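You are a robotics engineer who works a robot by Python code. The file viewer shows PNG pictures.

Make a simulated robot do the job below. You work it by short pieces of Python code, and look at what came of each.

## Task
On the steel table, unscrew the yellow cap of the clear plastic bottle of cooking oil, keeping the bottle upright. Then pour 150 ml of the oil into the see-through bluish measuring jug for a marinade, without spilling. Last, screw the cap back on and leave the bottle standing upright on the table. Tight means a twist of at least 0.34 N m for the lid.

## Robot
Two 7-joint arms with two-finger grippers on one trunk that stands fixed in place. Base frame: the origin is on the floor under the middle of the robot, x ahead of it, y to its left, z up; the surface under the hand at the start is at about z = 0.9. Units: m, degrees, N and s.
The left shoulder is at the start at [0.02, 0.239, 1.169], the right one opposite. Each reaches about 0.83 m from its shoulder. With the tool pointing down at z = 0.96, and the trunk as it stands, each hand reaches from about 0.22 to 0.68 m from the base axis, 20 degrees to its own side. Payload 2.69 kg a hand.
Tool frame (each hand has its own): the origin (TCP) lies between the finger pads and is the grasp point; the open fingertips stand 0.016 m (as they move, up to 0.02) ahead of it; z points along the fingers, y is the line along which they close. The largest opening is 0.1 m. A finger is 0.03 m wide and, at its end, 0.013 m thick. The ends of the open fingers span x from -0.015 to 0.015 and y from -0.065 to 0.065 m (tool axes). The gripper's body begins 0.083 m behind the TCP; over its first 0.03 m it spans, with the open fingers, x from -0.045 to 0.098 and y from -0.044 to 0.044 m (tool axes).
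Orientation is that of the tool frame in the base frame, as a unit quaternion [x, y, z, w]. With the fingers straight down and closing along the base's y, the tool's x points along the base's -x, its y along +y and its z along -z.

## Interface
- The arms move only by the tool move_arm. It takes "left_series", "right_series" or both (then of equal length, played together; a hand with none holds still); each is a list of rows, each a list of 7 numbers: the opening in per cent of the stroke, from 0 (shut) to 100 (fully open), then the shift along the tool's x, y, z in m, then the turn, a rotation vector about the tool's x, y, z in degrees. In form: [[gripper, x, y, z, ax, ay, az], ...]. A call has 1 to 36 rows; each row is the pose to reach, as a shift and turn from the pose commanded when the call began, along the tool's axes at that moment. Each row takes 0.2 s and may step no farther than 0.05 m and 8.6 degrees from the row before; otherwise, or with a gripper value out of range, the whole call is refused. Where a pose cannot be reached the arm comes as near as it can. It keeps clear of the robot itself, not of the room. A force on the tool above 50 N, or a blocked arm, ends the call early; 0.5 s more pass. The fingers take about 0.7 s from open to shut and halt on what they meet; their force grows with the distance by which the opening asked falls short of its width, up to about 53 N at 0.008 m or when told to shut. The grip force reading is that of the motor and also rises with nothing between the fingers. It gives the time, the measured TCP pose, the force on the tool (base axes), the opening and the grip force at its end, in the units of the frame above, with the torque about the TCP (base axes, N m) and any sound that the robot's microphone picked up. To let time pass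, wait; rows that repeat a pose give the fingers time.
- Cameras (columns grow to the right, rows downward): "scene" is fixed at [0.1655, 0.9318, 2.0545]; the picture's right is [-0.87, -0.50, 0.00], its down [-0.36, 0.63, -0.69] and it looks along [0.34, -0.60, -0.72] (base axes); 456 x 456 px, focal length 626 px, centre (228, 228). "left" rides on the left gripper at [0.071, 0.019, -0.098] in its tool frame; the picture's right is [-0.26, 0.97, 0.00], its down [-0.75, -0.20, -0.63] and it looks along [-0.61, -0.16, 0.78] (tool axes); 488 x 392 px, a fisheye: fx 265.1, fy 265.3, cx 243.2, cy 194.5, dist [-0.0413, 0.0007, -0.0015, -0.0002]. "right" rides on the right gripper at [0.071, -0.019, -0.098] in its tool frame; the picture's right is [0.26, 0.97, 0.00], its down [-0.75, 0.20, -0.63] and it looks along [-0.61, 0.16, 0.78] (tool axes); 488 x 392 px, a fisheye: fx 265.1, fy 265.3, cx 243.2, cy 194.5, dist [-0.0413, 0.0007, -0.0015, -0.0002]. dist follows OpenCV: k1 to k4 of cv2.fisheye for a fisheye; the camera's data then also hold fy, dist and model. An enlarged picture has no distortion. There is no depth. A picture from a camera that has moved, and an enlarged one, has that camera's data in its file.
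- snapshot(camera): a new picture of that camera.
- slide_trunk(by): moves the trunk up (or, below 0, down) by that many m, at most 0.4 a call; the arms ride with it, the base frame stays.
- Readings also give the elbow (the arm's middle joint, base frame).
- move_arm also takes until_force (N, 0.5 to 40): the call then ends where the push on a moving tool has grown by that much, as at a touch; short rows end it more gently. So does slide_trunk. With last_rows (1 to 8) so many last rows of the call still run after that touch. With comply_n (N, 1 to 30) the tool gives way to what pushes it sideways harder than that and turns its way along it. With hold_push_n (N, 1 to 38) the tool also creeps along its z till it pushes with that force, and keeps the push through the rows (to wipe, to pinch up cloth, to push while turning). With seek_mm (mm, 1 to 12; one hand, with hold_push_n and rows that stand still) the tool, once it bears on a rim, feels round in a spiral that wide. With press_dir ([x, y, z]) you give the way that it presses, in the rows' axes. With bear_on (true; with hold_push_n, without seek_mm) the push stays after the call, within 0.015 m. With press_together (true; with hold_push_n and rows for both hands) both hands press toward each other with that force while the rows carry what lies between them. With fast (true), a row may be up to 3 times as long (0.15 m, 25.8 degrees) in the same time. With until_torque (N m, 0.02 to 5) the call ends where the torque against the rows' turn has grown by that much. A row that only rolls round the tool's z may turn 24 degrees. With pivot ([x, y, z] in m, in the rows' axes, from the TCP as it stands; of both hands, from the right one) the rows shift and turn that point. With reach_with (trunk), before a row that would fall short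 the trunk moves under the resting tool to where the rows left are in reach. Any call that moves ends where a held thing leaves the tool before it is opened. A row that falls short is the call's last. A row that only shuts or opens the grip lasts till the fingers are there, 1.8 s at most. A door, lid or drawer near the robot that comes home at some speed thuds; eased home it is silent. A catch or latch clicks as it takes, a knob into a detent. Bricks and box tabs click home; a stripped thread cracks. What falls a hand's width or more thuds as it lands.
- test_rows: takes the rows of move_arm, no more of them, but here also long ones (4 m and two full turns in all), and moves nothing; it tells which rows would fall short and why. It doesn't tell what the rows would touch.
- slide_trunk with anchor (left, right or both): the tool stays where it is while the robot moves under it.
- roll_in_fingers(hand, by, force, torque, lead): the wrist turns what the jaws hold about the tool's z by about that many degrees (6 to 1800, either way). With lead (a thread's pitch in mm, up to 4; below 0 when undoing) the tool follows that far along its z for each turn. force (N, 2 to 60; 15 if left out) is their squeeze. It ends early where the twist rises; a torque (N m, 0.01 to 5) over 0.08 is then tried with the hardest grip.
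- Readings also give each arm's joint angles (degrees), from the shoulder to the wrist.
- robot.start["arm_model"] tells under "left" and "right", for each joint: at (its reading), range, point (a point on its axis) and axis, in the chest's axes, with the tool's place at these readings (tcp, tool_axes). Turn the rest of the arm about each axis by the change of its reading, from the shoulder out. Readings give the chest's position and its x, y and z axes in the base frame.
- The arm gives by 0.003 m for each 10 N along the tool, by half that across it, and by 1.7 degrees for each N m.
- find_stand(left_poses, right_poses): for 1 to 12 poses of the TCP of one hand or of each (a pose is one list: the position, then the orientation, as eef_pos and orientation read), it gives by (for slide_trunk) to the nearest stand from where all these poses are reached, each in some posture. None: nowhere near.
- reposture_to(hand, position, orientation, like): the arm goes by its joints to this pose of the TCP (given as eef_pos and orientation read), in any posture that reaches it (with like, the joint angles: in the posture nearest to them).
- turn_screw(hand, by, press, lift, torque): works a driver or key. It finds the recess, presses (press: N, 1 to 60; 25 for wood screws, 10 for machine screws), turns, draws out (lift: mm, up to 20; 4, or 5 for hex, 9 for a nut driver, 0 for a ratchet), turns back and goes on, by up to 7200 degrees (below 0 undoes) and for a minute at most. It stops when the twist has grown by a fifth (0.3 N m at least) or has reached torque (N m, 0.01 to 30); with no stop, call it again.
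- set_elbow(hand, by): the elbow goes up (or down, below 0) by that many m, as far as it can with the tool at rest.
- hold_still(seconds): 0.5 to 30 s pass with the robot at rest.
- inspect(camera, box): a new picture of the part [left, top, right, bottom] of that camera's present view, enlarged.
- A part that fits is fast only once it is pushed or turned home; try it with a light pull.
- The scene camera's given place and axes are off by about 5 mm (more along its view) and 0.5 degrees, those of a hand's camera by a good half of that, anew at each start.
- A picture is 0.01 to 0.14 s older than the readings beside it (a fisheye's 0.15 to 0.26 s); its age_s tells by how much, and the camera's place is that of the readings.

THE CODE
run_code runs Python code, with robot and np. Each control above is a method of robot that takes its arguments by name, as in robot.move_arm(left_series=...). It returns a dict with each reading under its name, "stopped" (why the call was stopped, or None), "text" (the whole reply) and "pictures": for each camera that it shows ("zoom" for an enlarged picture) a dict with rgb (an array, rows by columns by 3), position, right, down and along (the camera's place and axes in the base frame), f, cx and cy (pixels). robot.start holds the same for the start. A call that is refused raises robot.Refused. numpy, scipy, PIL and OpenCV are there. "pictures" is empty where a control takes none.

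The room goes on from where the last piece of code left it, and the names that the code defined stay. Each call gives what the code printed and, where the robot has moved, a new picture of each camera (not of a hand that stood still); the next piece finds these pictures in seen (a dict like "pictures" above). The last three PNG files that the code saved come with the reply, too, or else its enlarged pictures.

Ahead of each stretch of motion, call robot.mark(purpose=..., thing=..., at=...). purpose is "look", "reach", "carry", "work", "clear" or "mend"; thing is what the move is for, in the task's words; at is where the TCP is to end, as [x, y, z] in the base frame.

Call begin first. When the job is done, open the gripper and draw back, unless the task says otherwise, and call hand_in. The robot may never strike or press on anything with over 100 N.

Request:
begin()

```text
The code runs in /workdir/runs/start0.
time: 0.0
left_eef_pos: [0.3804, 0.4079, 1.3337]
left_orientation: [0.001, 1.0, 0.0, 0.001]
left_ft_force: [0.4, 0.8, -0.2]
left_torque: [0.0, 0.0, 0.0]
left_grip_width: 0.1
left_grasp_force: 0.0
left_joint angles: [170.3, 2.0, -30.3, 73.8, 3.7, -96.0, -29.8]
left_elbow: [0.1034, 0.2665, 1.4813]
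right_eef_pos: [0.3608, 0.0663, 1.3628]
right_orientation: [0.002, 1.0, -0.001, 0.0]
right_ft_force: [-0.1, -0.4, -0.1]
right_torque: [0.0, 0.0, -0.02]
right_grip_width: 0.1001
right_grasp_force: 0.0
right_joint angles: [160.9, -18.0, 40.8, 44.1, -0.3, -109.2, 43.9]
right_elbow: [0.1385, -0.1203, 1.4453]
trunk travel left (down, up): [-0.395, 0.295]
chest position: [0.0206, -0.0001, 1.1692]
chest axes: [[0.9999, -0.0004, -0.0172], [0.0004, 1.0, -0.0001], [0.0172, 0.0001, 0.9999]]
at 0 s; pictures: scene, right, left
```

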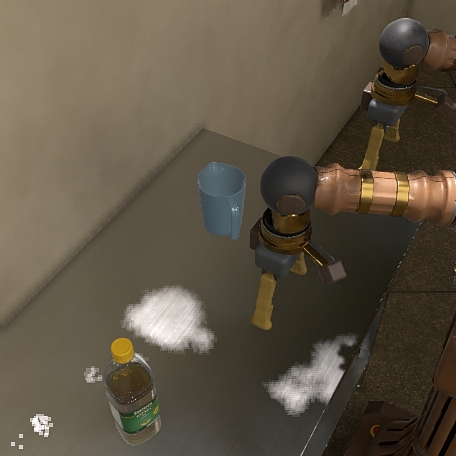

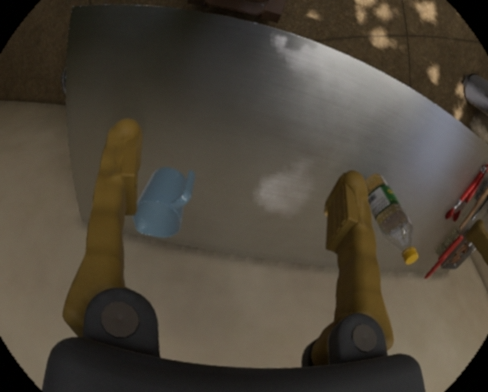

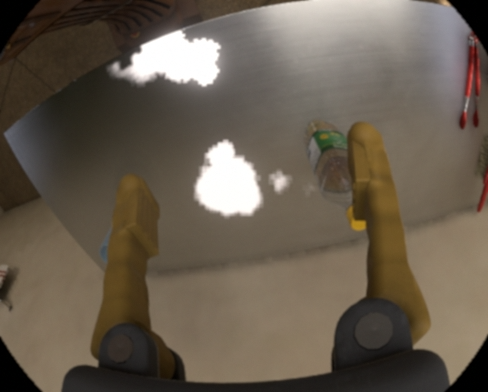

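```python
import json
from PIL import Image
s=robot.start
print(s.keys())
print(s['text'])
for k,p in s['pictures'].items():
    print(k,{a:(b if a!='rgb' else b.shape) for a,b in p.items()})
print(s['arm_model'])
z1=robot.inspect(camera='scene',box=[75,325,195,445])
z2=robot.inspect(camera='scene',box=[175,150,275,250])
print(z1['text'])
```

```text
dict_keys(['stopped', 'text', 'time', 'left_eef_pos', 'left_orientation', 'left_ft_force', 'left_torque', 'left_grip_width', 'left_grasp_force', 'left_joint angles', 'left_elbow', 'right_eef_pos', 'right_orientation', 'right_ft_force', 'right_torque', 'right_grip_width', 'right_grasp_force', 'right_joint angles', 'right_elbow', 'trunk travel left (down, up)', 'chest position', 'chest axes', 'pictures', 'arm_model'])
time: 0.0
left_eef_pos: [0.3804, 0.4079, 1.3337]
left_orientation: [0.001, 1.0, 0.0, 0.001]
left_ft_force: [0.4, 0.8, -0.2]
left_torque: [0.0, 0.0, 0.0]
left_grip_width: 0.1
left_grasp_force: 0.0
left_joint angles: [170.3, 2.0, -30.3, 73.8, 3.7, -96.0, -29.8]
left_elbow: [0.1034, 0.2665, 1.4813]
right_eef_pos: [0.3608, 0.0663, 1.3628]
right_orientation: [0.002, 1.0, -0.001, 0.0]
right_ft_force: [-0.1, -0.4, -0.1]
right_torque: [0.0, 0.0, -0.02]
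right_grip_width: 0.1001
right_grasp_force: 0.0
right_joint angles: [160.9, -18.0, 40.8, 44.1, -0.3, -109.2, 43.9]
right_elbow: [0.1385, -0.1203, 1.4453]
trunk travel left (down, up): [-0.395, 0.295]
chest position: [0.0206, -0.0001, 1.1692]
chest axes: [[0.9999, -0.0004, -0.0172], [0.0004, 1.0, -0.0001], [0.0172, 0.0001, 0.9999]]
scene {'position': array([0.1655, 0.9318, 2.0545]), 'right': array([-0.866, -0.5  ,  0.   ]), 'down': array([-0.3625,  0.6278, -0.6888]), 'along': array([ 0.3444, -0.5965, -0.725 ]), 'f': 626.4, 'cx': 228.0, 'cy': 228.0, 'age_s': 0.079, 'rgb': (456, 456, 3)}
right {'position': array([0.2896, 0.0491, 1.461 ]), 'right': array([-0.2562,  0.9666, -0.0013]), 'down': array([0.7516, 0.2   , 0.6285]), 'along': array([ 0.6078,  0.1601, -0.7777]), 'f': 265.1, 'cx': 243.2, 'cy': 194.5, 'fy': 265.3, 'dist': array([-0.0413,  0.0007, -0.0015, -0.0002]), 'model': 'fisheye', 'age_s': 0.171, 'rgb': (392, 488, 3)}
left {'position': array([0.3086, 0.4275, 1.4338]), 'right': array([ 0.2589,  0.9659, -0.0024]), 'down': array([ 0.7503, -0.1996,  0.6303]), 'along': array([ 0.6083, -0.165 , -0.7763]), 'f': 265.1, 'cx': 243.2, 'cy': 194.5, 'fy': 265.3, 'dist': array([-0.0413,  0.0007, -0.0015, -0.0002]), 'model': 'fisheye', 'age_s': 0.225, 'rgb': (392, 488, 3)}
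{'left': {'at': [170.28, 2.04, -30.32, 73.79, 3.74, -96.0, -29.82], 'range': [[-66.0, 170.0], [-23.0, 147.0], [-147.0, 147.0], [2.0, 144.0], [-164.0, 164.0], [-115.0, 115.0], [-172.0, 172.0]], 'point': [[-0.0001, 0.1697, 0.0004], [-0.0001, 0.2387, 0.0005], [0.0146, 0.2422, 0.096], [0.074, 0.2651, 0.3145], [0.1531, 0.3091, 0.3564], [0.327, 0.4091, 0.3833], [0.3288, 0.409, 0.3283]], 'axis': [[0.0, -1.0, -0.0001], [-0.9884, 0.0, 0.1519], [-0.1518, -0.0356, -0.9878], [-0.5036, 0.8627, 0.0463], [-0.8591, -0.4944, -0.1327], [0.4966, -0.8678, 0.0184], [-0.0338, 0.0019, 0.9994]], 'slides': [False, False, False, False, False, False, False], 'tcp': [0.3339, 0.4087, 0.1784], 'tool_axes': [[-0.9994, 0.0003, -0.0338], [0.0004, 1.0, -0.0018], [0.0338, -0.0019, -0.9994]]}, 'right': {'at': [160.85, -18.05, 40.78, 44.11, -0.35, -109.22, 43.9], 'range': [[-66.0, 170.0], [-23.0, 147.0], [-147.0, 147.0], [2.0, 144.0], [-164.0, 164.0], [-115.0, 115.0], [-172.0, 172.0]], 'point': [[-0.0001, -0.1699, 0.0004], [-0.0001, -0.2389, 0.0004], [0.0286, -0.2089, 0.0878], [0.1149, -0.1207, 0.279], [0.1708, -0.0651, 0.3401], [0.3063, 0.0674, 0.4111], [0.3082, 0.0672, 0.3561]], 'axis': [[0.0, -1.0, -0.0001], [0.9502, 0.0, -0.3117], [0.2964, 0.3098, 0.9035], [-0.6938, 0.7199, -0.0193], [0.6696, 0.6547, 0.3507], [0.6921, -0.7213, 0.025], [0.0338, -0.0021, -0.9994]], 'slides': [False, False, False, False, False, False, False], 'tcp': [0.3133, 0.0669, 0.2062], 'tool_axes': [[-0.9994, 0.001, -0.0338], [0.0011, 1.0, -0.0021], [0.0338, -0.0021, -0.9994]]}}
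3.80 times; it has an f, cx and cy of its own
at 0 s; pictures: 002_zoom.png, 003_zoom.png
```

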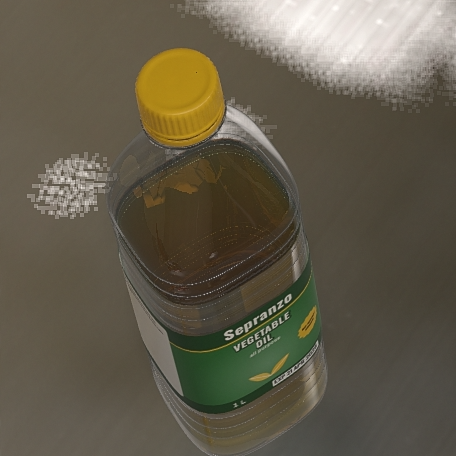

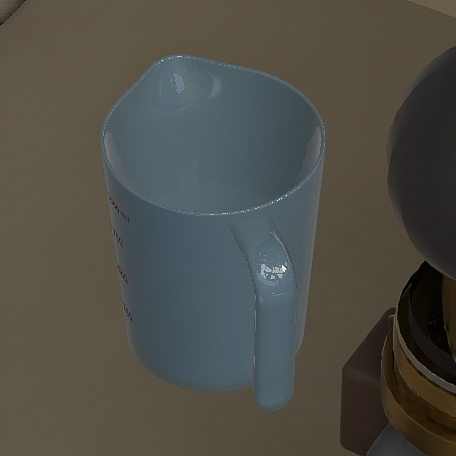

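```python
z3=robot.inspect(camera='right',box=[345,160,445,280])
z4=robot.inspect(camera='right',box=[120,155,210,245])
z5=robot.inspect(camera='left',box=[285,110,395,240])
for z in (z1,z2,z3,z4,z5):
    p=z['pictures']['zoom'];print({a:(b if a!='rgb' else b.shape) for a,b in p.items()})
```

```text
{'position': array([0.1655, 0.9318, 2.0545]), 'right': array([-0.866, -0.5  ,  0.   ]), 'down': array([-0.3625,  0.6278, -0.6888]), 'along': array([ 0.3444, -0.5965, -0.725 ]), 'f': 2380.4, 'cx': 581.4, 'cy': -368.6, 'age_s': 0.079, 'rgb': (456, 456, 3)}
{'position': array([0.1655, 0.9318, 2.0545]), 'right': array([-0.866, -0.5  ,  0.   ]), 'down': array([-0.3625,  0.6278, -0.6888]), 'along': array([ 0.3444, -0.5965, -0.725 ]), 'f': 2856.5, 'cx': 241.7, 'cy': 355.7, 'age_s': 0.079, 'rgb': (456, 456, 3)}
{'position': array([0.2896, 0.0491, 1.461 ]), 'right': array([-0.2562,  0.9666, -0.0013]), 'down': array([0.7516, 0.2   , 0.6285]), 'along': array([ 0.6078,  0.1601, -0.7777]), 'f': 756.7, 'cx': -309.3, 'cy': 139.9, 'age_s': 0.171, 'rgb': (488, 488, 3)}
{'position': array([0.2896, 0.0491, 1.461 ]), 'right': array([-0.2562,  0.9666, -0.0013]), 'down': array([0.7516, 0.2   , 0.6285]), 'along': array([ 0.6078,  0.1601, -0.7777]), 'f': 1255.9, 'cx': 646.2, 'cy': 214.3, 'age_s': 0.171, 'rgb': (488, 488, 3)}
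{'position': array([0.3086, 0.4275, 1.4338]), 'right': array([ 0.2589,  0.9659, -0.0024]), 'down': array([ 0.7503, -0.1996,  0.6303]), 'along': array([ 0.6083, -0.165 , -0.7763]), 'f': 838.4, 'cx': -111.7, 'cy': 320.8, 'age_s': 0.225, 'rgb': (488, 488, 3)}
at 0 s; pictures: 004_zoom.png, 005_zoom.png, 006_zoom.png
```

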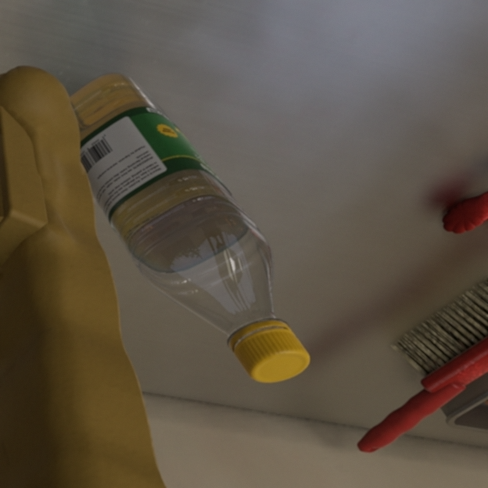

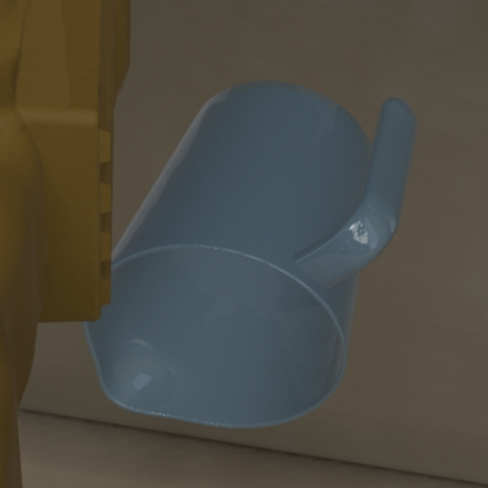

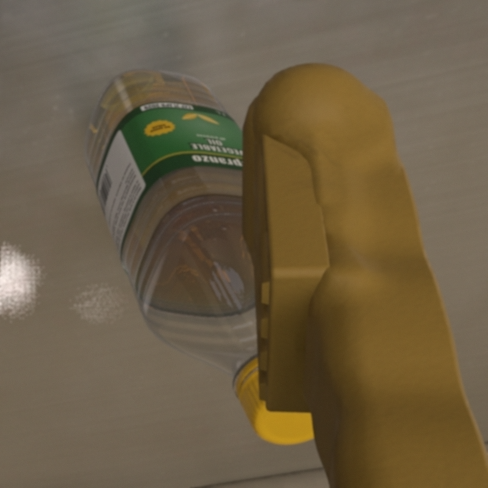

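```python
import cv2
from scipy.spatial.transform import Rotation as Rot
from PIL import Image, ImageDraw
np.set_printoptions(precision=4,suppress=True)
def P(z): 
    if 'pictures' in z:
        z=z['pictures']
        return z['zoom'] if 'zoom' in z else list(z.values())[0]
    return z
def ray(p,u,v):
    p=P(p)
    if p.get('model')=='fisheye':
        K=np.array([[p['f'],0,p['cx']],[0,p['fy'],p['cy']],[0,0,1]])
        x,y=cv2.fisheye.undistortPoints(np.array([[[u,v]]],float),K,np.array(p['dist']))[0,0]
    else:
        x=(u-p['cx'])/p['f'];y=(v-p['cy'])/p['f']
    d=x*np.array(p['right'])+y*np.array(p['down'])+np.array(p['along'])
    return np.array(p['position']),d/np.linalg.norm(d)
def proj(p,X):
    p=P(p);X=np.atleast_2d(X)-np.array(p['position'])
    c=np.c_[X@p['right'],X@p['down'],X@p['along']]
    if p.get('model')=='fisheye':
        r=np.hypot(c[:,0],c[:,1]);th=np.arctan2(r,c[:,2]);k=p['dist']
        td=th*(1+k[0]*th**2+k[1]*th**4+k[2]*th**6+k[3]*th**8)
        return np.c_[p['f']*td*c[:,0]/r+p['cx'],p['fy']*td*c[:,1]/r+p['cy']]
    return np.c_[p['f']*c[:,0]/c[:,2]+p['cx'],p['f']*c[:,1]/c[:,2]+p['cy']]
def tri(*obs):
    A=np.zeros((3,3));b=np.zeros(3);rs=[ray(*o) for o in obs]
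    for o,d in rs:
        M=np.eye(3)-np.outer(d,d);A+=M;b+=M@o
    X=np.linalg.solve(A,b)
    return X,[round(float(np.linalg.norm(np.cross(X-o,d))),4) for o,d in rs]
def onz(p,u,v,z):
    o,d=ray(p,u,v);return o+d*(z-o[2])/d[2]
print('cap',tri((z1,177,79),(z3,280,366)))
print('jug handle end',tri((z2,273,405),(z4,397,102)))
print('jug spout',tri((z2,170,56),(z4,128,408)))
for nm,z in (('a',z1),('b',z3),('c',z5)):
    Image.fromarray(P(z)['rgb']).resize((976,976) if nm!='a' else (912,912),Image.LANCZOS).save(nm+'.png')
```

```text
cap (array([0.6013, 0.526 , 1.1718]), [0.0014, 0.0014])
jug handle end (array([0.6749, 0.0171, 0.9156]), [0.0014, 0.0014])
jug spout (array([ 0.7931, -0.0763,  1.045 ]), [0.0026, 0.0026])
at 0 s; pictures: a.png, b.png, c.png
```

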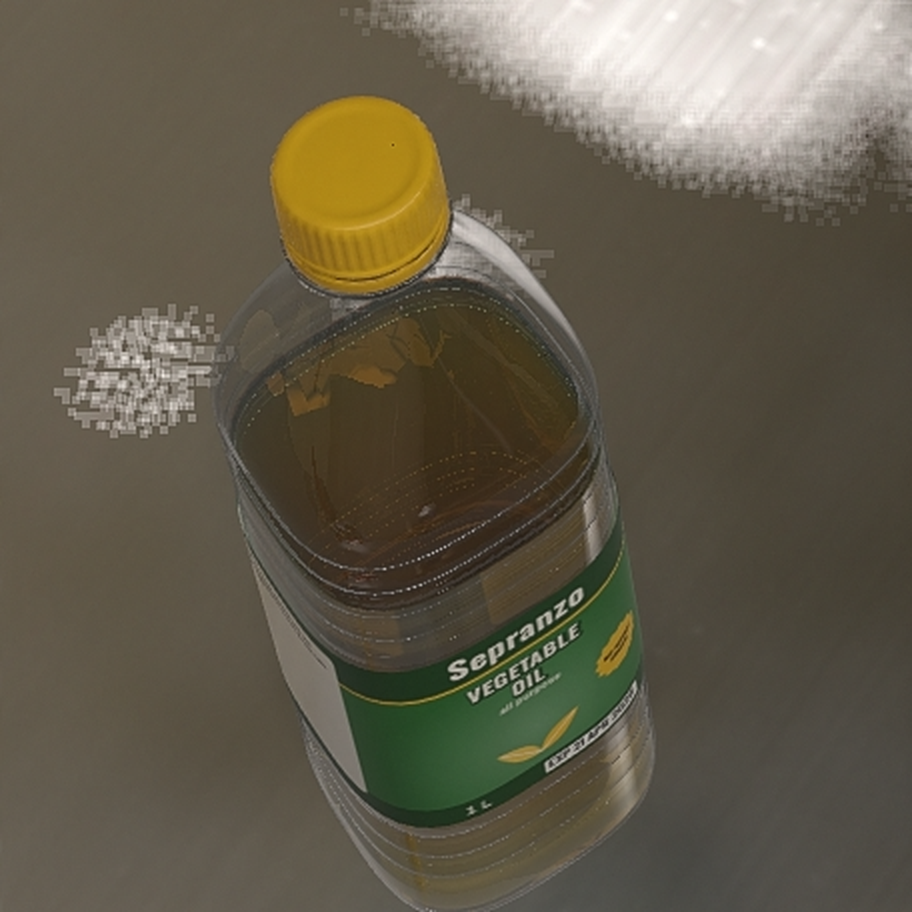

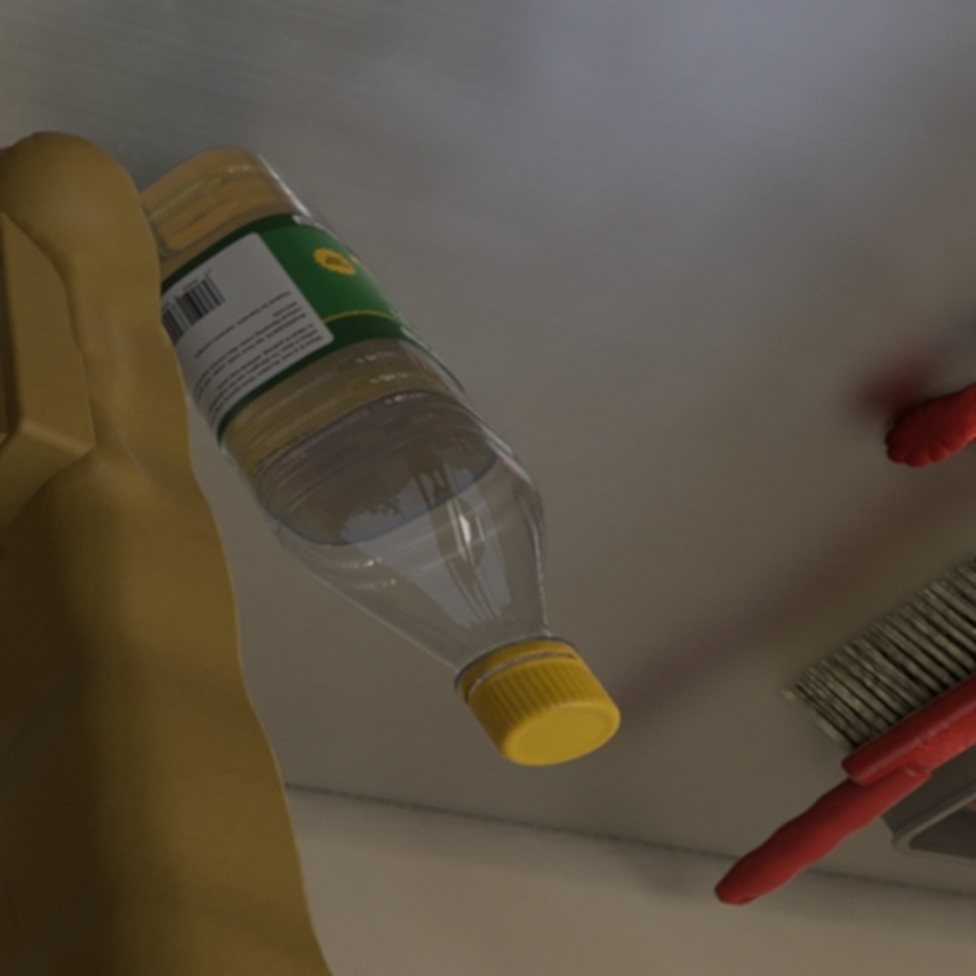

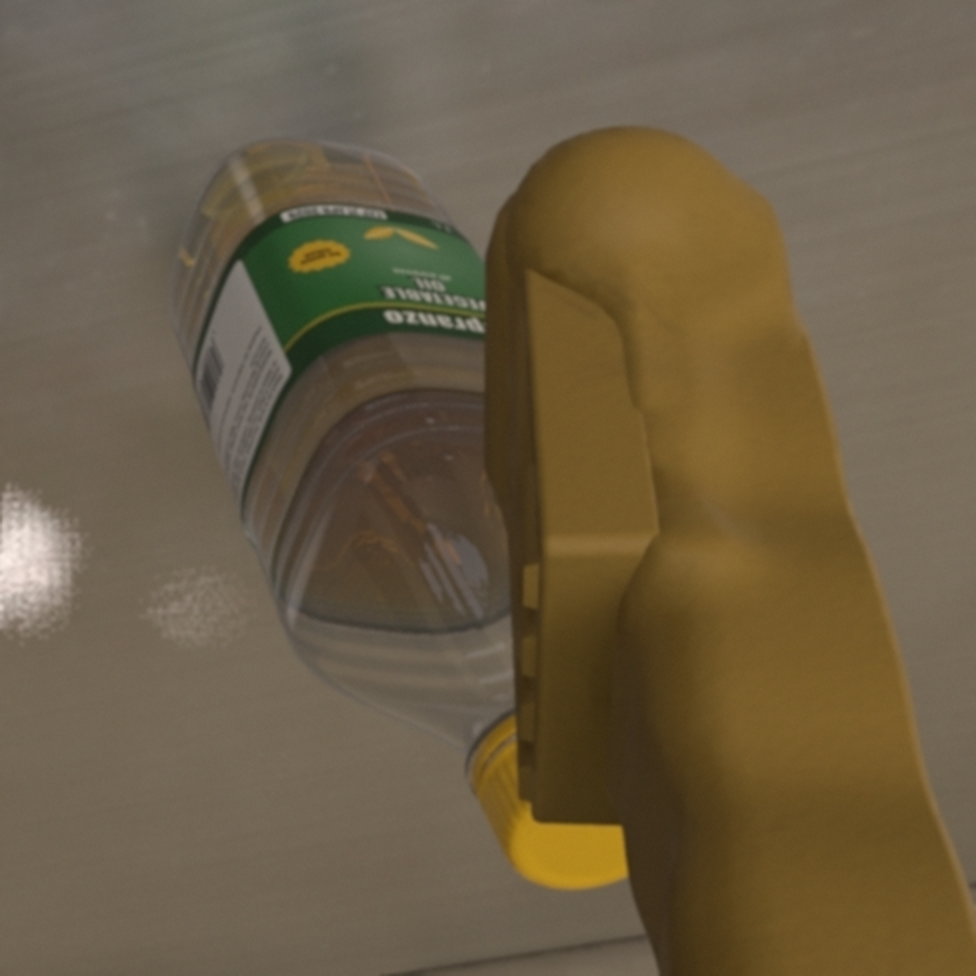

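```python
z6=robot.inspect(camera='scene',box=[184,160,260,240])
z7=robot.inspect(camera='scene',box=[192,183,236,227])
z8=robot.inspect(camera='scene',box=[95,375,175,455])
def show(z,nm,sc=2,gain=1.0,pts=None,crop=None):
    im=P(z)['rgb'].astype(float)*gain
    im=Image.fromarray(np.clip(im,0,255).astype(np.uint8))
    im=im.resize((int(im.width*sc),int(im.height*sc)),Image.LANCZOS)
    if pts is not None:
        d=ImageDraw.Draw(im)
        for u,v in proj(z,pts)*sc: d.ellipse([u-1,v-1,u+1,v+1],fill=(255,0,0))
    if crop: im=im.crop([c*sc for c in crop])
    im.save(nm+'.png')
show(z6,'a',2,1.7);show(z7,'b',2,1.8);show(z8,'c',2,1.5)
```

```text
at 0 s; pictures: a.png, b.png, c.png
```

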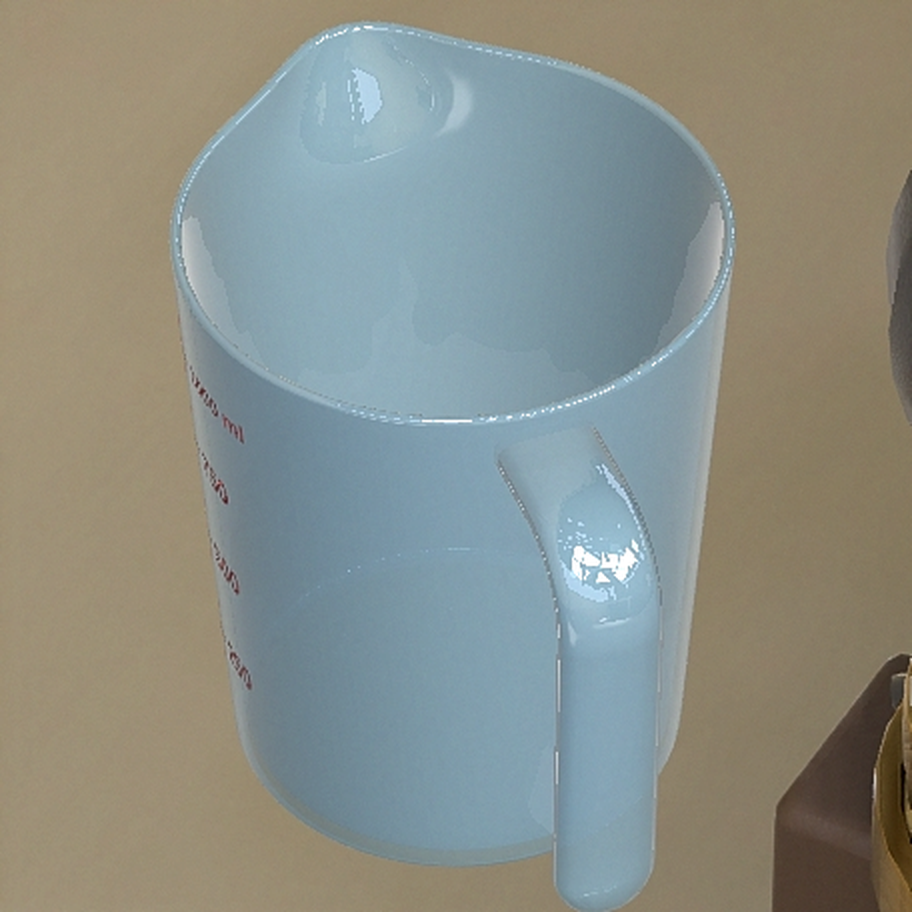

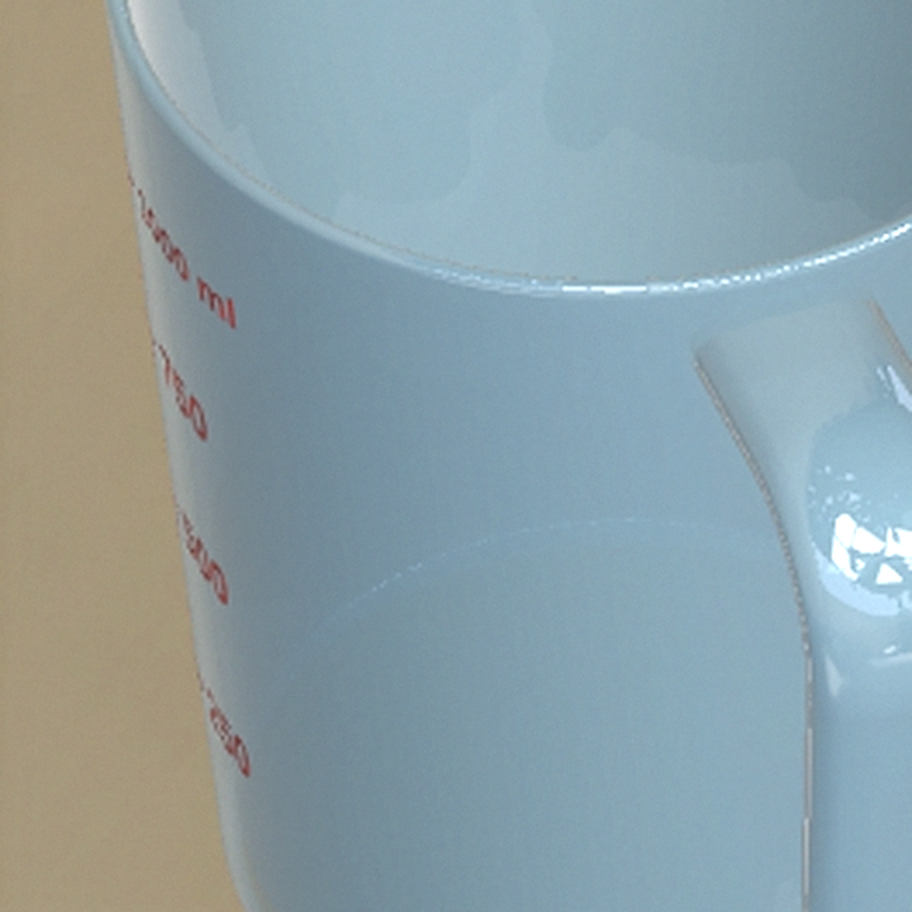

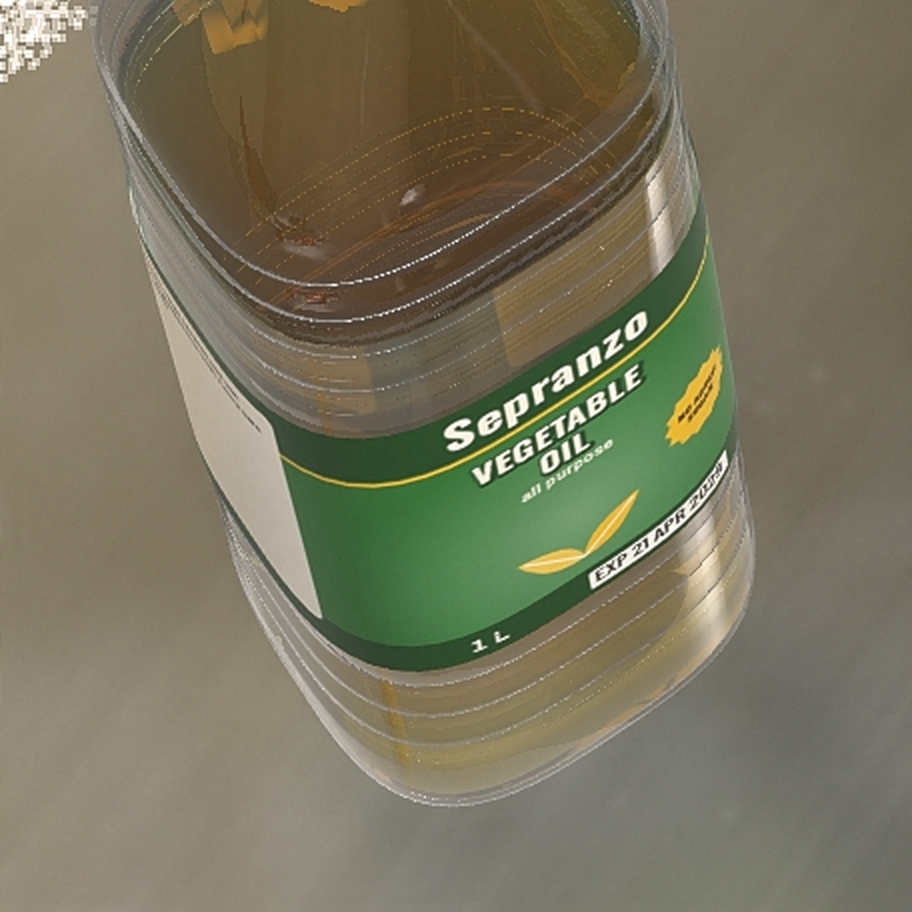

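```python
from scipy.optimize import least_squares
rim6=np.array([(173,245),(185,300),(240,365),(320,405),(420,422),(520,415),(620,382),(700,320),(733,240),(715,170),(660,108),(185,190)])/2
rim4=np.array([(120,260),(160,247),(210,247),(260,260),(310,288),(340,325),(346,360),(330,395),(290,419)])
def res(x,sets):
    out=[]
    for z,pts in sets:
        for u,v in pts:
            X=onz(z,u,v,x[2]);out.append(np.hypot(X[0]-x[0],X[1]-x[1])-x[3])
    return out
r=least_squares(res,[.74,-.03,1.04,.055],args=([(z6,rim6),(z4,rim4)],));print('rim',r.x,np.round(r.fun,4))
bot6=np.array([(255,775),(300,822),(370,855),(450,866),(540,857),(670,765)])/2
bot4=np.array([(215,96),(240,84),(270,81),(310,89),(345,109),(365,135)])
r=least_squares(res,[.74,-.03,.9,.05],args=([(z6,bot6),(z4,bot4)],));print('bot',r.x,np.round(r.fun,4))
# bottle: label upper edge
def sres(x,sets):
    cx,cy,z,a,b,th,n=x;out=[]
    for zz,pts in sets:
        for u,v in pts:
            X=onz(zz,u,v,z);dx,dy=X[0]-cx,X[1]-cy
            c,s=np.cos(np.radians(th)),np.sin(np.radians(th))
            p,q=c*dx+s*dy,-s*dx+c*dy
            out.append((((abs(p)/a)**n+(abs(q)/b)**n)**(1/n)-1)*a)
    out+= [(cx-.6013)*1,(cy-.526)*1,(a-b)*1]
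    return out
up8=np.array([(140,230),(180,300),(230,370),(280,418),(340,438),(400,430),(480,395),(560,352),(630,305),(680,250),(697,205)])/2
up3=np.array([(222,440),(235,415),(280,381),(330,354),(370,340),(405,340)])/2
up5=np.array([(245,510),(262,450),(290,395),(320,357),(360,338),(420,334),(480,338)])/2
r=least_squares(sres,[.6,.526,1.02,.04,.04,50,4],args=([(z8,up8),(z3,up3),(z5,up5)],));print('label top',r.x,np.round(r.fun,4))
lo8=np.array([(215,480),(250,555),(300,622),(350,660),(400,671),(450,664),(520,640),(600,598),(680,538),(735,470)])/2
lo3=np.array([(165,278),(210,245),(250,223),(295,213)])/2
lo5=np.array([(197,360),(215,295),(250,235),(290,210),(350,204),(420,214)])/2
r=least_squares(sres,[.6,.526,.95,.04,.04,50,4],args=([(z8,lo8),(z3,lo3),(z5,lo5)],));print('label bot',r.x,np.round(r.fun,4))
print('seal',tri((z8,695/2,395/2),(z3,335/2,262/2),(z5,318/2,257/2)))
oil1=np.array([(236,440),(260,385),(330,325),(400,290),(450,279),(500,298),(550,350),(585,410),(590,480),(540,530),(460,578),(380,608),(320,588),(260,510)])/2
oil3=np.array([(262,500),(290,530),(330,544),(400,527),(470,488),(497,455),(470,413),(420,392),(360,405),(290,447)])/2
oil5=np.array([(285,595),(340,622),(420,632),(490,620),(300,490),(340,420),(400,393),(480,393)])/2
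r=least_squares(sres,[.6,.526,1.06,.04,.04,50,4],args=([(z1,oil1),(z3,oil3),(z5,oil5)],));print('oil',r.x,np.round(r.fun,4))
b8=np.array([(370,775),(410,799),(450,806),(500,798),(580,762),(660,712),(720,660)])/2
for z in (.89,.9,.91):print(z,[onz(z8,u,v,z)[:2]-[.6013,.526] for u,v in b8])
```

```text
rim [ 0.7441 -0.0369  1.0371  0.0591] [-0.0011  0.0005  0.0021  0.0026  0.0023  0.0021  0.0022  0.0024  0.002
  0.0007 -0.0002 -0.0025  0.0013 -0.0008 -0.0029 -0.0041 -0.0036 -0.0026
 -0.0018 -0.0001  0.0017]
bot [ 0.7472 -0.0407  0.8858  0.0494] [-0.0005  0.0003  0.0009  0.0013  0.003   0.0047  0.0004 -0.0008 -0.0021
 -0.0028 -0.0022 -0.0022]
label top [ 0.6036  0.5285  1.0247  0.0365  0.0373 64.5706  4.1944] [ 0.0012  0.0013  0.0005 -0.0007 -0.0011 -0.0002  0.0009  0.0016  0.0015
  0.0019  0.0035  0.0003  0.0006  0.0027  0.0014  0.0006  0.0028 -0.0007
 -0.0021 -0.0032 -0.0049 -0.005  -0.0025 -0.0006  0.0023  0.0025 -0.0008]
label bot [ 0.6031  0.5291  0.9435  0.0367  0.0371 63.9545  3.5349] [ 0.0008  0.0016  0.0006 -0.0005 -0.0009 -0.0007  0.0007  0.0016  0.0014
  0.0042  0.0008  0.0016  0.0008  0.002  -0.0011 -0.0023 -0.0042 -0.0047
 -0.0018  0.0002  0.0018  0.0031 -0.0004]
seal (array([0.5591, 0.5192, 0.9825]), [0.0014, 0.0031, 0.0041])
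oil [ 0.6033  0.5268  1.055   0.0367  0.038  65.7784  3.6348] [-0.0012 -0.003  -0.0007 -0.0012 -0.0008  0.0003  0.0018  0.0009  0.0009
  0.0008  0.0004  0.0002  0.0006  0.0009 -0.0022 -0.0016 -0.0042 -0.0015
 -0.0007  0.0007  0.0024  0.0012  0.0039  0.0034 -0.0004  0.0041  0.0047
  0.0068 -0.005  -0.0052 -0.0044 -0.002   0.002   0.0008 -0.0013]
0.89 [array([-0.001 ,  0.0415]), array([-0.0093,  0.0415]), array([-0.0159,  0.0391]), array([-0.0224,  0.0337]), array([-0.0305,  0.0218]), array([-0.0372,  0.0076]), array([-0.0407, -0.0052])]
0.9 [array([-0.0047,  0.0446]), array([-0.013 ,  0.0446]), array([-0.0195,  0.0423]), array([-0.026 ,  0.0369]), array([-0.034 ,  0.0251]), array([-0.0406,  0.0111]), array([-0.0441, -0.0017])]
0.91 [array([-0.0084,  0.0477]), array([-0.0167,  0.0478]), array([-0.0231,  0.0454]), array([-0.0295,  0.0401]), array([-0.0374,  0.0284]), array([-0.044 ,  0.0145]), array([-0.0475,  0.0018])]
at 0 s; pictures: none, as the robot has not moved
```

```python
S=s['pictures']
print('near edge',onz(S['scene'],302,454,.9),onz(S['scene'],418,228,.9))
print('far edge',onz(S['scene'],205,128,.9),onz(S['scene'],5,327,.9))
print('tongs',onz(S['left'],463,122,.9),onz(S['left'],472,40,.9),onz(S['left'],480,210,.9))
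def pose(r,h): return np.array(r[h+'_eef_pos']),Rot.from_quat(r[h+'_orientation'])
cmd={h:pose(s,h) for h in('left','right')}
print(s['left_ft_force'],s['left_eef_pos'],s['left_orientation'])
def Rside(h,t=0):
    h=np.radians(h);z=np.array([np.cos(h),np.sin(h),0]);x=np.array([0,0,-1.]);y=np.cross(z,x)
    return Rot.from_matrix(np.c_[x,y,z])*Rot.from_euler('z',t,degrees=True)
def Rdown(yaw): return Rot.from_euler('z',yaw,degrees=True)*Rot.from_quat([0,1,0,0])
def rows(h,L):
    p0,R0=cmd[h]
    return [[float(g)]+list(map(float,R0.inv().apply(np.array(p)-p0)))+list(map(float,(R0.inv()*R).as_rotvec(degrees=True))) for g,p,R in L]
def hv(h): return np.array([np.cos(np.radians(h)),np.sin(np.radians(h)),0])
print('up at t=80',Rside(0,80).apply([-1,0,0]))
B=np.array([.602,.527,1.032]);W=np.array([.45,.06,1.032])
for hg in(-25.5,64.5):
    L=[(100,B-.1*hv(hg),Rside(hg)),(100,B,Rside(hg)),(70,B+[0,0,.03],Rside(hg)),(70,W+[0,0,.03],Rside(-40)),(70,W,Rside(-40)),(70,[.7,.14,1.07],Rside(0)),(70,[.745,.11,1.06],Rside(0,60)),(70,[.745,.115,1.08],Rside(0,88))]
    t=robot.test_rows(left_series=rows('left',L));print(hg,t)
zz=robot.inspect(camera='scene',box=[215,150,395,335])
p0,R0=cmd['left']
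show(zz,'a',2,1.5,pts=p0+R0.apply([[x,0.019*x/.071,z] for x in(0,.05,.071,.1,.125) for z in(0,-.083,-.098,-.113,-.15,-.205)]))
```

```text
near edge [0.2975 0.423  0.9   ] [ 0.2956 -0.2596  0.9   ]
far edge [ 0.9803 -0.3416  0.9   ] [0.9899 0.4898 0.9   ]
tongs [0.6312 0.9871 0.9   ] [0.3839 1.0156 0.9   ] [1.0596 1.2429 0.9   ]
[0.4, 0.8, -0.2] [0.3804, 0.4079, 1.3337] [0.001, 1.0, 0.0, 0.001]
up at t=80 [ 0.     -0.9848  0.1736]
-25.5 {'stopped': None, 'text': "left hand would fall short: row 4, 5, 6, 7, 8 (row 4: the arm would meet the robot's body; short by 0.006 m and 0.0 degrees; another posture of the arm reaches the last pose; with reach_with the robot looks for a place from which the rows are in reach)", 'left hand would fall short': "row 4, 5, 6, 7, 8 (row 4: the arm would meet the robot's body; short by 0.006 m and 0.0 degrees; another posture of the arm reaches the last pose; with reach_with the robot looks for a place from which the rows are in reach)", 'pictures': {}}
64.5 {'stopped': None, 'text': "left hand would fall short: row 1, 4, 5, 6, 7, 8 (row 1: the arm would meet the robot's body; short by 0.16 m and 49.0 degrees; another posture of the arm reaches the last pose; with reach_with the robot looks for a place from which the rows are in reach)", 'left hand would fall short': "row 1, 4, 5, 6, 7, 8 (row 1: the arm would meet the robot's body; short by 0.16 m and 49.0 degrees; another posture of the arm reaches the last pose; with reach_with the robot looks for a place from which the rows are in reach)", 'pictures': {}}
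at 0 s; pictures: scene, a.png
```

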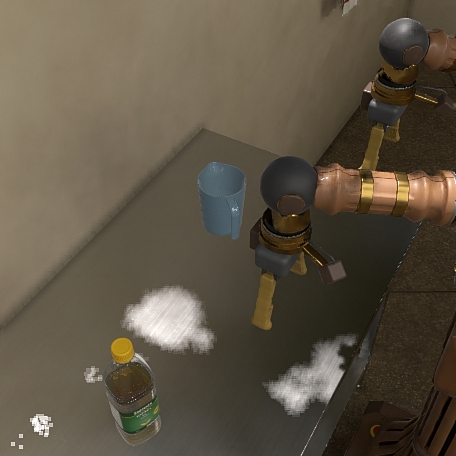

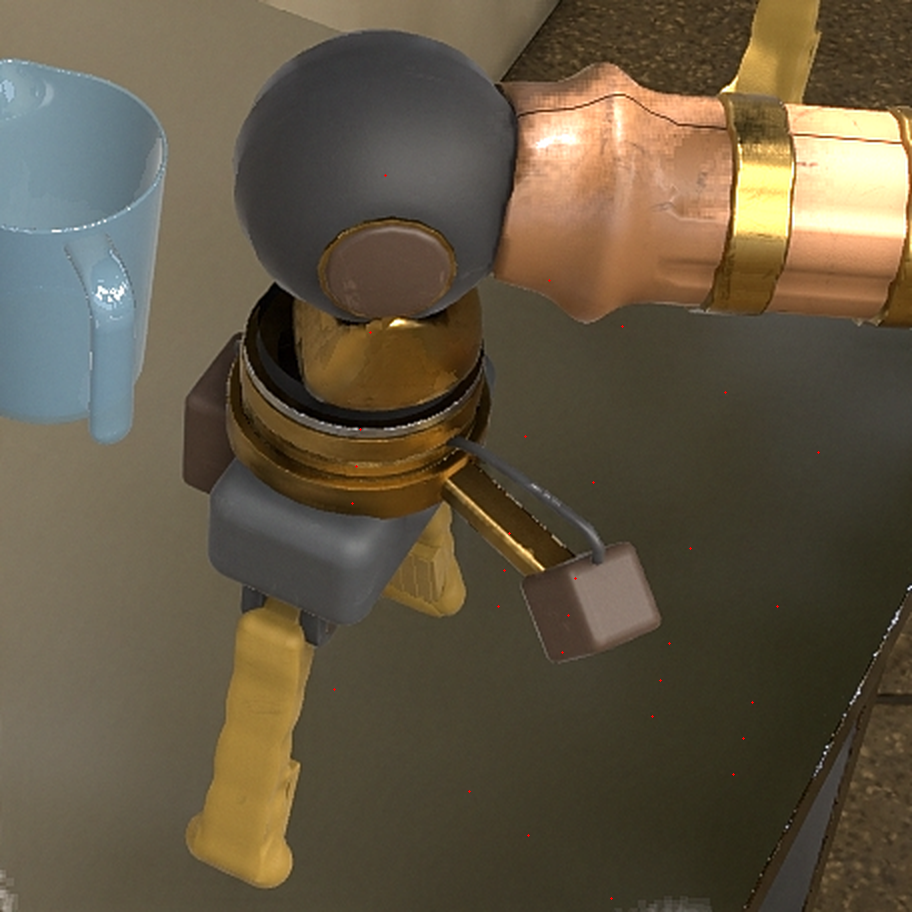

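```python
AM=s['arm_model'];chest=[np.array(s['chest position']),np.array(s['chest axes'])]
def fk(h,q,dz=0):
    m=AM[h];Rr=np.eye(3);t=np.zeros(3);pts=[]
    for i in range(7):
        p=np.array(m['point'][i]);a=np.array(m['axis'][i]);a=a/np.linalg.norm(a)
        pts.append(Rr@p+t)
        Ri=Rot.from_rotvec(a*np.radians(q[i]-m['at'][i])).as_matrix()
        t=t+Rr@(p-Ri@p);Rr=Rr@Ri
    C=chest[1].T;c0=chest[0]+[0,0,dz]
    return C@(Rr@np.array(m['tcp'])+t)+c0,Rot.from_matrix(C@Rr@np.array(m['tool_axes']).T),np.array(pts)@C.T+c0
for h in('left','right'):
    p,R,pts=fk(h,s[h+'_joint angles']);print(p,R.as_quat(),pts[3])
def ik(h,p,R,q0,dz=0,w=1e-5):
    lo,hi=np.array(AM[h]['range']).T;q0=np.clip(q0,lo+.1,hi-.1)
    def f(q):
        a,b,_=fk(h,q,dz);return np.r_[a-p,.2*(b*R.inv()).as_rotvec(),w*(q-q0)]
    r=least_squares(f,q0,bounds=(lo,hi));return r.x,np.linalg.norm(r.fun[:6])
from scipy.spatial.transform import Slerp
def follow(h,q,L,dz=0,n=6):
    p0,R0,_=fk(h,q,dz)
    for g,p,R in L:
        sl=Slerp([0,1],Rot.concatenate([R0,R]))
        for a in np.linspace(0,1,n+1)[1:]:
            q,e=ik(h,p0+(np.array(p)-p0)*a,sl(a),q,dz)
        p0,R0=np.array(p),R
        print(np.round(p0,3),np.round(q),round(e,4),'elbow',fk(h,q,dz)[2][3].round(3))
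    return q
hg=-25.5
L=[(100,B-.1*hv(hg),Rside(hg)),(100,B,Rside(hg)),(70,B+[0,0,.03],Rside(hg)),(70,W+[0,0,.03],Rside(-40)),(70,W,Rside(-40)),(70,[.7,.14,1.07],Rside(0)),(70,[.745,.11,1.06],Rside(0,60)),(70,[.745,.115,1.08],Rside(0,88))]
follow('left',np.array(s['left_joint angles']),L)
for Wt,hw in(([.45,.12,1.032],-40),([.5,.06,1.032],-40),([.5,.06,1.032],-25),([.48,.1,1.032],-55),([.52,.02,1.032],-40)):
    Wt=np.array(Wt)
    L=[(100,B-.1*hv(hg),Rside(hg)),(100,B,Rside(hg)),(70,B+[0,0,.03],Rside(hg)),(70,Wt+[0,0,.03],Rside(hw)),(70,Wt,Rside(hw)),(70,[.7,.14,1.07],Rside(0)),(70,[.745,.11,1.06],Rside(0,60)),(70,[.745,.115,1.08],Rside(0,88))]
    print(Wt,hw,robot.test_rows(left_series=rows('left',L))['text'])
    Rr=[(100,[.42,-.25,1.3],Rdown(0))]*len(L)
    print('  right away',robot.test_rows(left_series=rows('left',L),right_series=rows('right',Rr))['text'])
```

```text
[0.3576 0.4083 1.342 ] [ 0.0004  1.     -0.0004  0.0082] [0.1    0.2648 1.4824]
[0.3372 0.0667 1.3706] [ 0.0006  1.     -0.0002  0.0086] [ 0.14   -0.1211  1.4464]
[0.512 0.57  1.032] [ 130.   68.   -4.   72.   71.  -63. -141.] 0.0 elbow [0.131 0.538 1.224]
[0.602 0.527 1.032] [ 111.   55.   10.   61.   82.  -61. -139.] 0.0 elbow [0.206 0.501 1.21 ]
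[0.602 0.527 1.062] [ 118.   56.    7.   64.   79.  -58. -137.] 0.0 elbow [0.196 0.504 1.23 ]
[0.45  0.06  1.062] [ 133.  -18.    1.  134.  154.  -98. -171.] 0.0 elbow [0.267 0.139 1.355]
[0.45  0.06  1.032] [ 126.  -20.   -1.  132.  156. -101. -172.] 0.0 elbow [0.283 0.129 1.324]
[0.7  0.14 1.07] [ 120.   -1.    4.   85.  164.  -54. -172.] 0.0577 elbow [0.315 0.233 1.305]
[0.745 0.11  1.06 ] [ 107.  -23.  -33.   54.  154.  -23. -172.] 0.0833 elbow [0.317 0.127 1.236]
[0.745 0.115 1.08 ] [115. -19.  -4.  70.  21.  45. -91.] 0.0 elbow [0.311 0.137 1.271]
[0.45  0.12  1.032] -40 left hand would fall short: row 5, 6, 7, 8 (row 5: the arm would meet the other arm; short by 0.024 m and 0.0 degrees; another posture of the arm reaches the last pose; with reach_with the robot looks for a place from which the rows are in reach)
  right away left hand would fall short: row 6, 7, 8 (row 6: joint 5, 7 at its end (1 is at the shoulder); short by 0.137 m and 24.0 degrees; another posture of the arm reaches the last pose; with reach_with the robot looks for a place from which the rows are in reach)
[0.5   0.06  1.032] -40 every row is in reach
  right away every row is in reach
[0.5   0.06  1.032] -25 left hand would fall short: row 4, 5, 6, 7, 8 (row 4: joint 5, 7 at its end (1 is at the shoulder); short by 0.055 m and 0.0 degrees; another posture of the arm reaches the last pose; with reach_with the robot looks for a place from which the rows are in reach)
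  right away left hand would fall short: row 4, 5, 6, 7, 8 (row 4: joint 5, 7 at its end (1 is at the shoulder); short by 0.055 m and 0.0 degrees; another posture of the arm reaches the last pose; with reach_with the robot looks for a place from which the rows are in reach)
[0.48  0.1   1.032] -55 every row is in reach
  right away every row is in reach
[0.52  0.02  1.032] -40 every row is in reach
  right away every row is in reach
at 0 s; pictures: scene
```

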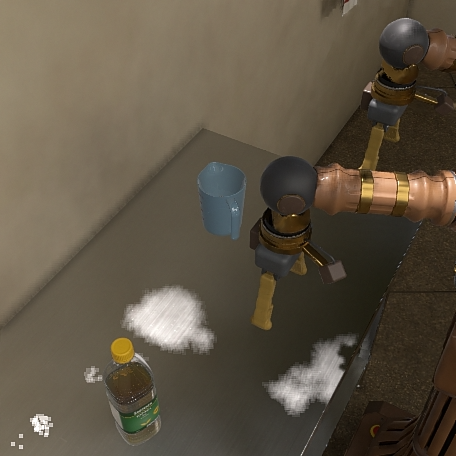

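```python
def Rup(h,t=0): return Rside(h,180+t)
print('bottle up at t=80',Rup(0,80).apply([1,0,0]))
B=np.array([.602,.527,.995])
q0=np.array(s['left_joint angles'])
pre=B-.095*hv(hg)
q1,e=ik('left',pre,Rup(hg),np.array([130,68,-4,72,71,-63,39.]));print(q1,e)
p0,R0=cmd['left']
print('rot',(R0.inv()*Rup(hg)).as_rotvec(degrees=True),np.degrees((R0.inv()*Rup(hg)).magnitude()))
sl=Slerp([0,1],Rot.concatenate([R0,Rup(hg)]))
for a in(.25,.5,.75):
    p,R,_=fk('left',q0+(q1-q0)*a);print(p,R.apply([0,0,1]),R.apply([1,0,0]),'slerp',sl(a).apply([0,0,1]),sl(a).apply([1,0,0]))
for Wt,hw in(([.48,.04,.995],-45),([.48,.08,.995],-45),([.5,.04,.995],-35),([.48,.06,.995],-55),([.5,.04,.995],-25.5)):
    Wt=np.array(Wt)
    L=[(100,(p0+pre)/2,sl(.5)),(100,pre,Rup(hg)),(100,B,Rup(hg)),(70,B+[0,0,.03],Rup(hg)),(70,Wt+[0,0,.03],Rup(hw)),(70,Wt,Rup(hw)),(70,Wt,Rup(hw)),(70,Wt,Rup(hw)),(70,Wt,Rup(hw)),(70,[.68,.16,1.03],Rup(-5)),(70,[.755,.14,1.03],Rup(-5,60)),(70,[.76,.15,1.08],Rup(-5,88))]
    rp,rR=cmd['right'];c=np.r_[Wt[:2],1.16]
    Rr=[(100,rp,rR)]*5+[(60,c+[0,0,.08],rR),(60,c,rR),(60,c+[0,0,.05],rR)]+[(60,[.55,-.18,1.2],Rdown(30))]*4
    print(Wt,hw,robot.test_rows(left_series=rows('left',L),right_series=rows('right',Rr))['text'])
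follow('left',q0,L);follow('right',np.array(s['right_joint angles']),Rr[4:9])
```

```text
bottle up at t=80 [ 0.     -0.9848  0.1736]
[115.8465  66.109    3.2781  67.367   75.5124 -67.2726  36.6042] 1.751241556557601e-06
rot [ 113.1087   25.5261 -113.3351] 162.14195917159532
[0.4489 0.3825 1.2335] [ 0.0825 -0.4897 -0.868 ] [-0.9643 -0.2591  0.0545] slerp [ 0.0155 -0.4798 -0.8772] [-0.8781 -0.4262  0.2176]
[0.5082 0.3825 1.1521] [ 0.2629 -0.8082 -0.527 ] [-0.7608 -0.5096  0.4019] slerp [ 0.256  -0.7826 -0.5674] [-0.5686 -0.5966  0.5663]
[0.5395 0.4436 1.0793] [ 0.5867 -0.7912 -0.1726] [-0.3561 -0.4435  0.8225] slerp [ 0.608  -0.763  -0.2193] [-0.2202 -0.4275  0.8768]
[0.48  0.04  0.995] -45 every row is in reach
[0.48  0.08  0.995] -45 right hand would fall short: row 6 (row 6: the arm would meet the robot's body; short by 0.033 m and 0.0 degrees; another posture of the arm reaches the last pose; with reach_with the robot looks for a place from which the rows are in reach)
[0.5   0.04  0.995] -35 every row is in reach
[0.48  0.06  0.995] -55 every row is in reach
[0.5   0.04  0.995] -25.5 every row is in reach
[0.448 0.488 1.164] [143.  37. -31.  60.  42. -98.  12.] 0.0 elbow [0.189 0.445 1.354]
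[0.516 0.568 0.995] [115.  60.  -7.  67.  86. -74.  35.] 0.0 elbow [0.178 0.518 1.212]
[0.602 0.527 0.995] [103.  49.   4.  57.  94. -69.  40.] 0.0 elbow [0.233 0.482 1.19 ]
[0.602 0.527 1.025] [110.  50.   1.  60.  92. -67.  40.] 0.0 elbow [0.226 0.485 1.215]
[0.5   0.04  1.025] [113.  13.  32. 124. 161. -83. -34.] 0.0 elbow [0.322 0.295 1.273]
[0.5   0.04  0.995] [109.  12.  31. 121. 159. -85. -33.] 0.0 elbow [0.331 0.288 1.247]
[0.5   0.04  0.995] [109.  12.  31. 121. 159. -85. -33.] 0.0 elbow [0.331 0.288 1.247]
[0.5   0.04  0.995] [109.  12.  31. 121. 159. -85. -33.] 0.0 elbow [0.331 0.288 1.247]
[0.5   0.04  0.995] [109.  12.  31. 121. 159. -85. -33.] 0.0 elbow [0.331 0.288 1.247]
[0.68 0.16 1.03] [ 96.  30.  55.  90. 164. -59. -52.] 0.0 elbow [0.313 0.376 1.184]
[0.755 0.14  1.03 ] [  91.   19.   60.   65.  164.  -45. -110.] 0.0 elbow [0.334 0.319 1.158]
[0.76 0.15 1.08] [  77.   25.   96.   68.  164.  -38. -172.] 0.0002 elbow [0.318 0.348 1.104]
[0.361 0.066 1.363] [ 155.  -20.   39.   37.   -2. -112.   43.] 0.0 elbow [ 0.165 -0.113  1.43 ]
[0.5  0.04 1.24] [ 130.  -22.   30.   23.  -11. -105.   33.] 0.0 elbow [ 0.261 -0.106  1.341]
[0.5  0.04 1.16] [135. -18.  31.  49. -10. -84.  35.] 0.0 elbow [ 0.251 -0.126  1.366]
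[0.5  0.04 1.21] [134. -19.  31.  37. -10. -95.  34.] 0.0 elbow [ 0.253 -0.119  1.36 ]
[ 0.55 -0.18  1.2 ] [136.   6.  29.  52. -24. -89. -12.] 0.0 elbow [ 0.263 -0.261  1.383]
at 0 s; pictures: scene
```

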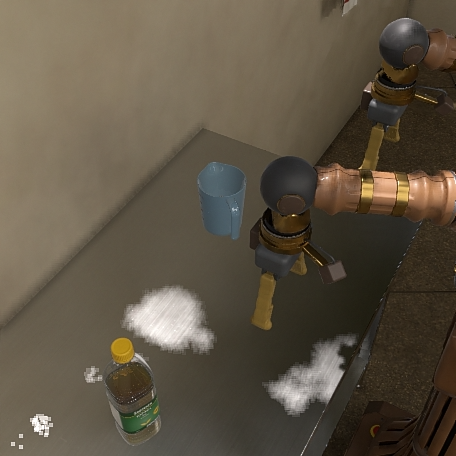

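```python
J=np.array([.745,-.038,1.04])
def pourpose(hp,t,lipz,back=.02,Lm=.172,rl=.015):
    R=Rup(hp,t);lip=np.r_[J[:2],lipz]+back*hv(hp+90)
    return lip-R.apply([Lm,rl,0]),R
Wt=np.array([.49,.03,.995]);hw=-45
for hp in(0,-10,-20,-25):
  for tm in(86,100):
    L=[(100,(p0+pre)/2,sl(.5)),(100,pre,Rup(hg)),(100,B,Rup(hg)),(70,B+[0,0,.03],Rup(hg)),(70,Wt+[0,0,.03],Rup(hw)),(70,Wt,Rup(hw)),(70,Wt+[0,0,.03],Rup(hw)),(70,[.72,.17,1.04],Rup(hp)),(70,*pourpose(hp,60,1.11)),(70,*pourpose(hp,tm,1.08)),(70,*pourpose(hp,60,1.11)),(70,[.72,.17,1.04],Rup(hp)),(70,Wt,Rup(hw))]
    print(hp,tm,pourpose(hp,tm,1.08)[0],robot.test_rows(left_series=rows('left',L))['text'])
for hp in(0,-10,-20):
    for qq in([77,25,96,68,164,-38,-150],[40,30,110,60,120,-20,-90],[100,10,20,60,0,40,0]):
        q,e=ik('left',*pourpose(hp,85,1.08),np.array(qq,float));print(hp,q.round(),round(e,4),fk('left',q)[2][3])
```

```text
0 86 [0.745  0.1546 1.083 ] left hand would fall short: row 8, 9, 10, 11, 12, 13 (row 8: the arm is stretched; short by 0.179 m and 213.0 degrees; another posture of the arm reaches the last pose; with reach_with the robot looks for a place from which the rows are in reach)
0 100 [0.745  0.1488 1.1246] left hand would fall short: row 8, 9, 10, 11, 12, 13 (row 8: the arm is stretched; short by 0.179 m and 213.0 degrees; another posture of the arm reaches the last pose; with reach_with the robot looks for a place from which the rows are in reach)
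-10 86 [0.7784 0.1517 1.083 ] every row is in reach
-10 100 [0.7774 0.1459 1.1246] every row is in reach
-20 86 [0.8109 0.143  1.083 ] every row is in reach
-20 100 [0.8089 0.1375 1.1246] every row is in reach
-25 86 [0.8264 0.1366 1.083 ] left hand would fall short: row 9, 11 (row 9: the arm is stretched; short by 0.004 m and 2.0 degrees; another posture of the arm reaches the last pose; with reach_with the robot looks for a place from which the rows are in reach)
-25 100 [0.8239 0.1313 1.1246] left hand would fall short: row 9, 11 (row 9: the arm is stretched; short by 0.004 m and 2.0 degrees; another posture of the arm reaches the last pose; with reach_with the robot looks for a place from which the rows are in reach)
0 [  75.   25.   99.   73.  164.  -47. -172.] 0.0015 [0.315  0.3509 1.0949]
0 [  75.   25.   99.   73.  164.  -47. -172.] 0.0015 [0.315  0.3509 1.0949]
0 [101.  19.  52.  73.  -3.  51.  43.] 0.0 [0.3305 0.3218 1.2129]
-10 [  81.   24.   89.   61.  160.  -28. -158.] 0.0 [0.324  0.3417 1.123 ]
-10 [  86.   23.   79.   61.  160.  -30. -149.] 0.0 [0.327  0.3398 1.1426]
-10 [ 96.  20.  57.  61. -19.  33.  50.] 0.0 [0.3326 0.3235 1.1868]
-20 [  74.   15.  114.   39.  146.   -1. -166.] 0.0 [0.3304 0.2936 1.0932]
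-20 [  79.   16.   99.   39.  104.   -6. -110.] 0.0 [0.3334 0.2989 1.1116]
-20 [ 95.  10.  42.  39. -54.  23. 102.] 0.0 [0.3422 0.2756 1.177 ]
at 0 s; pictures: scene
```

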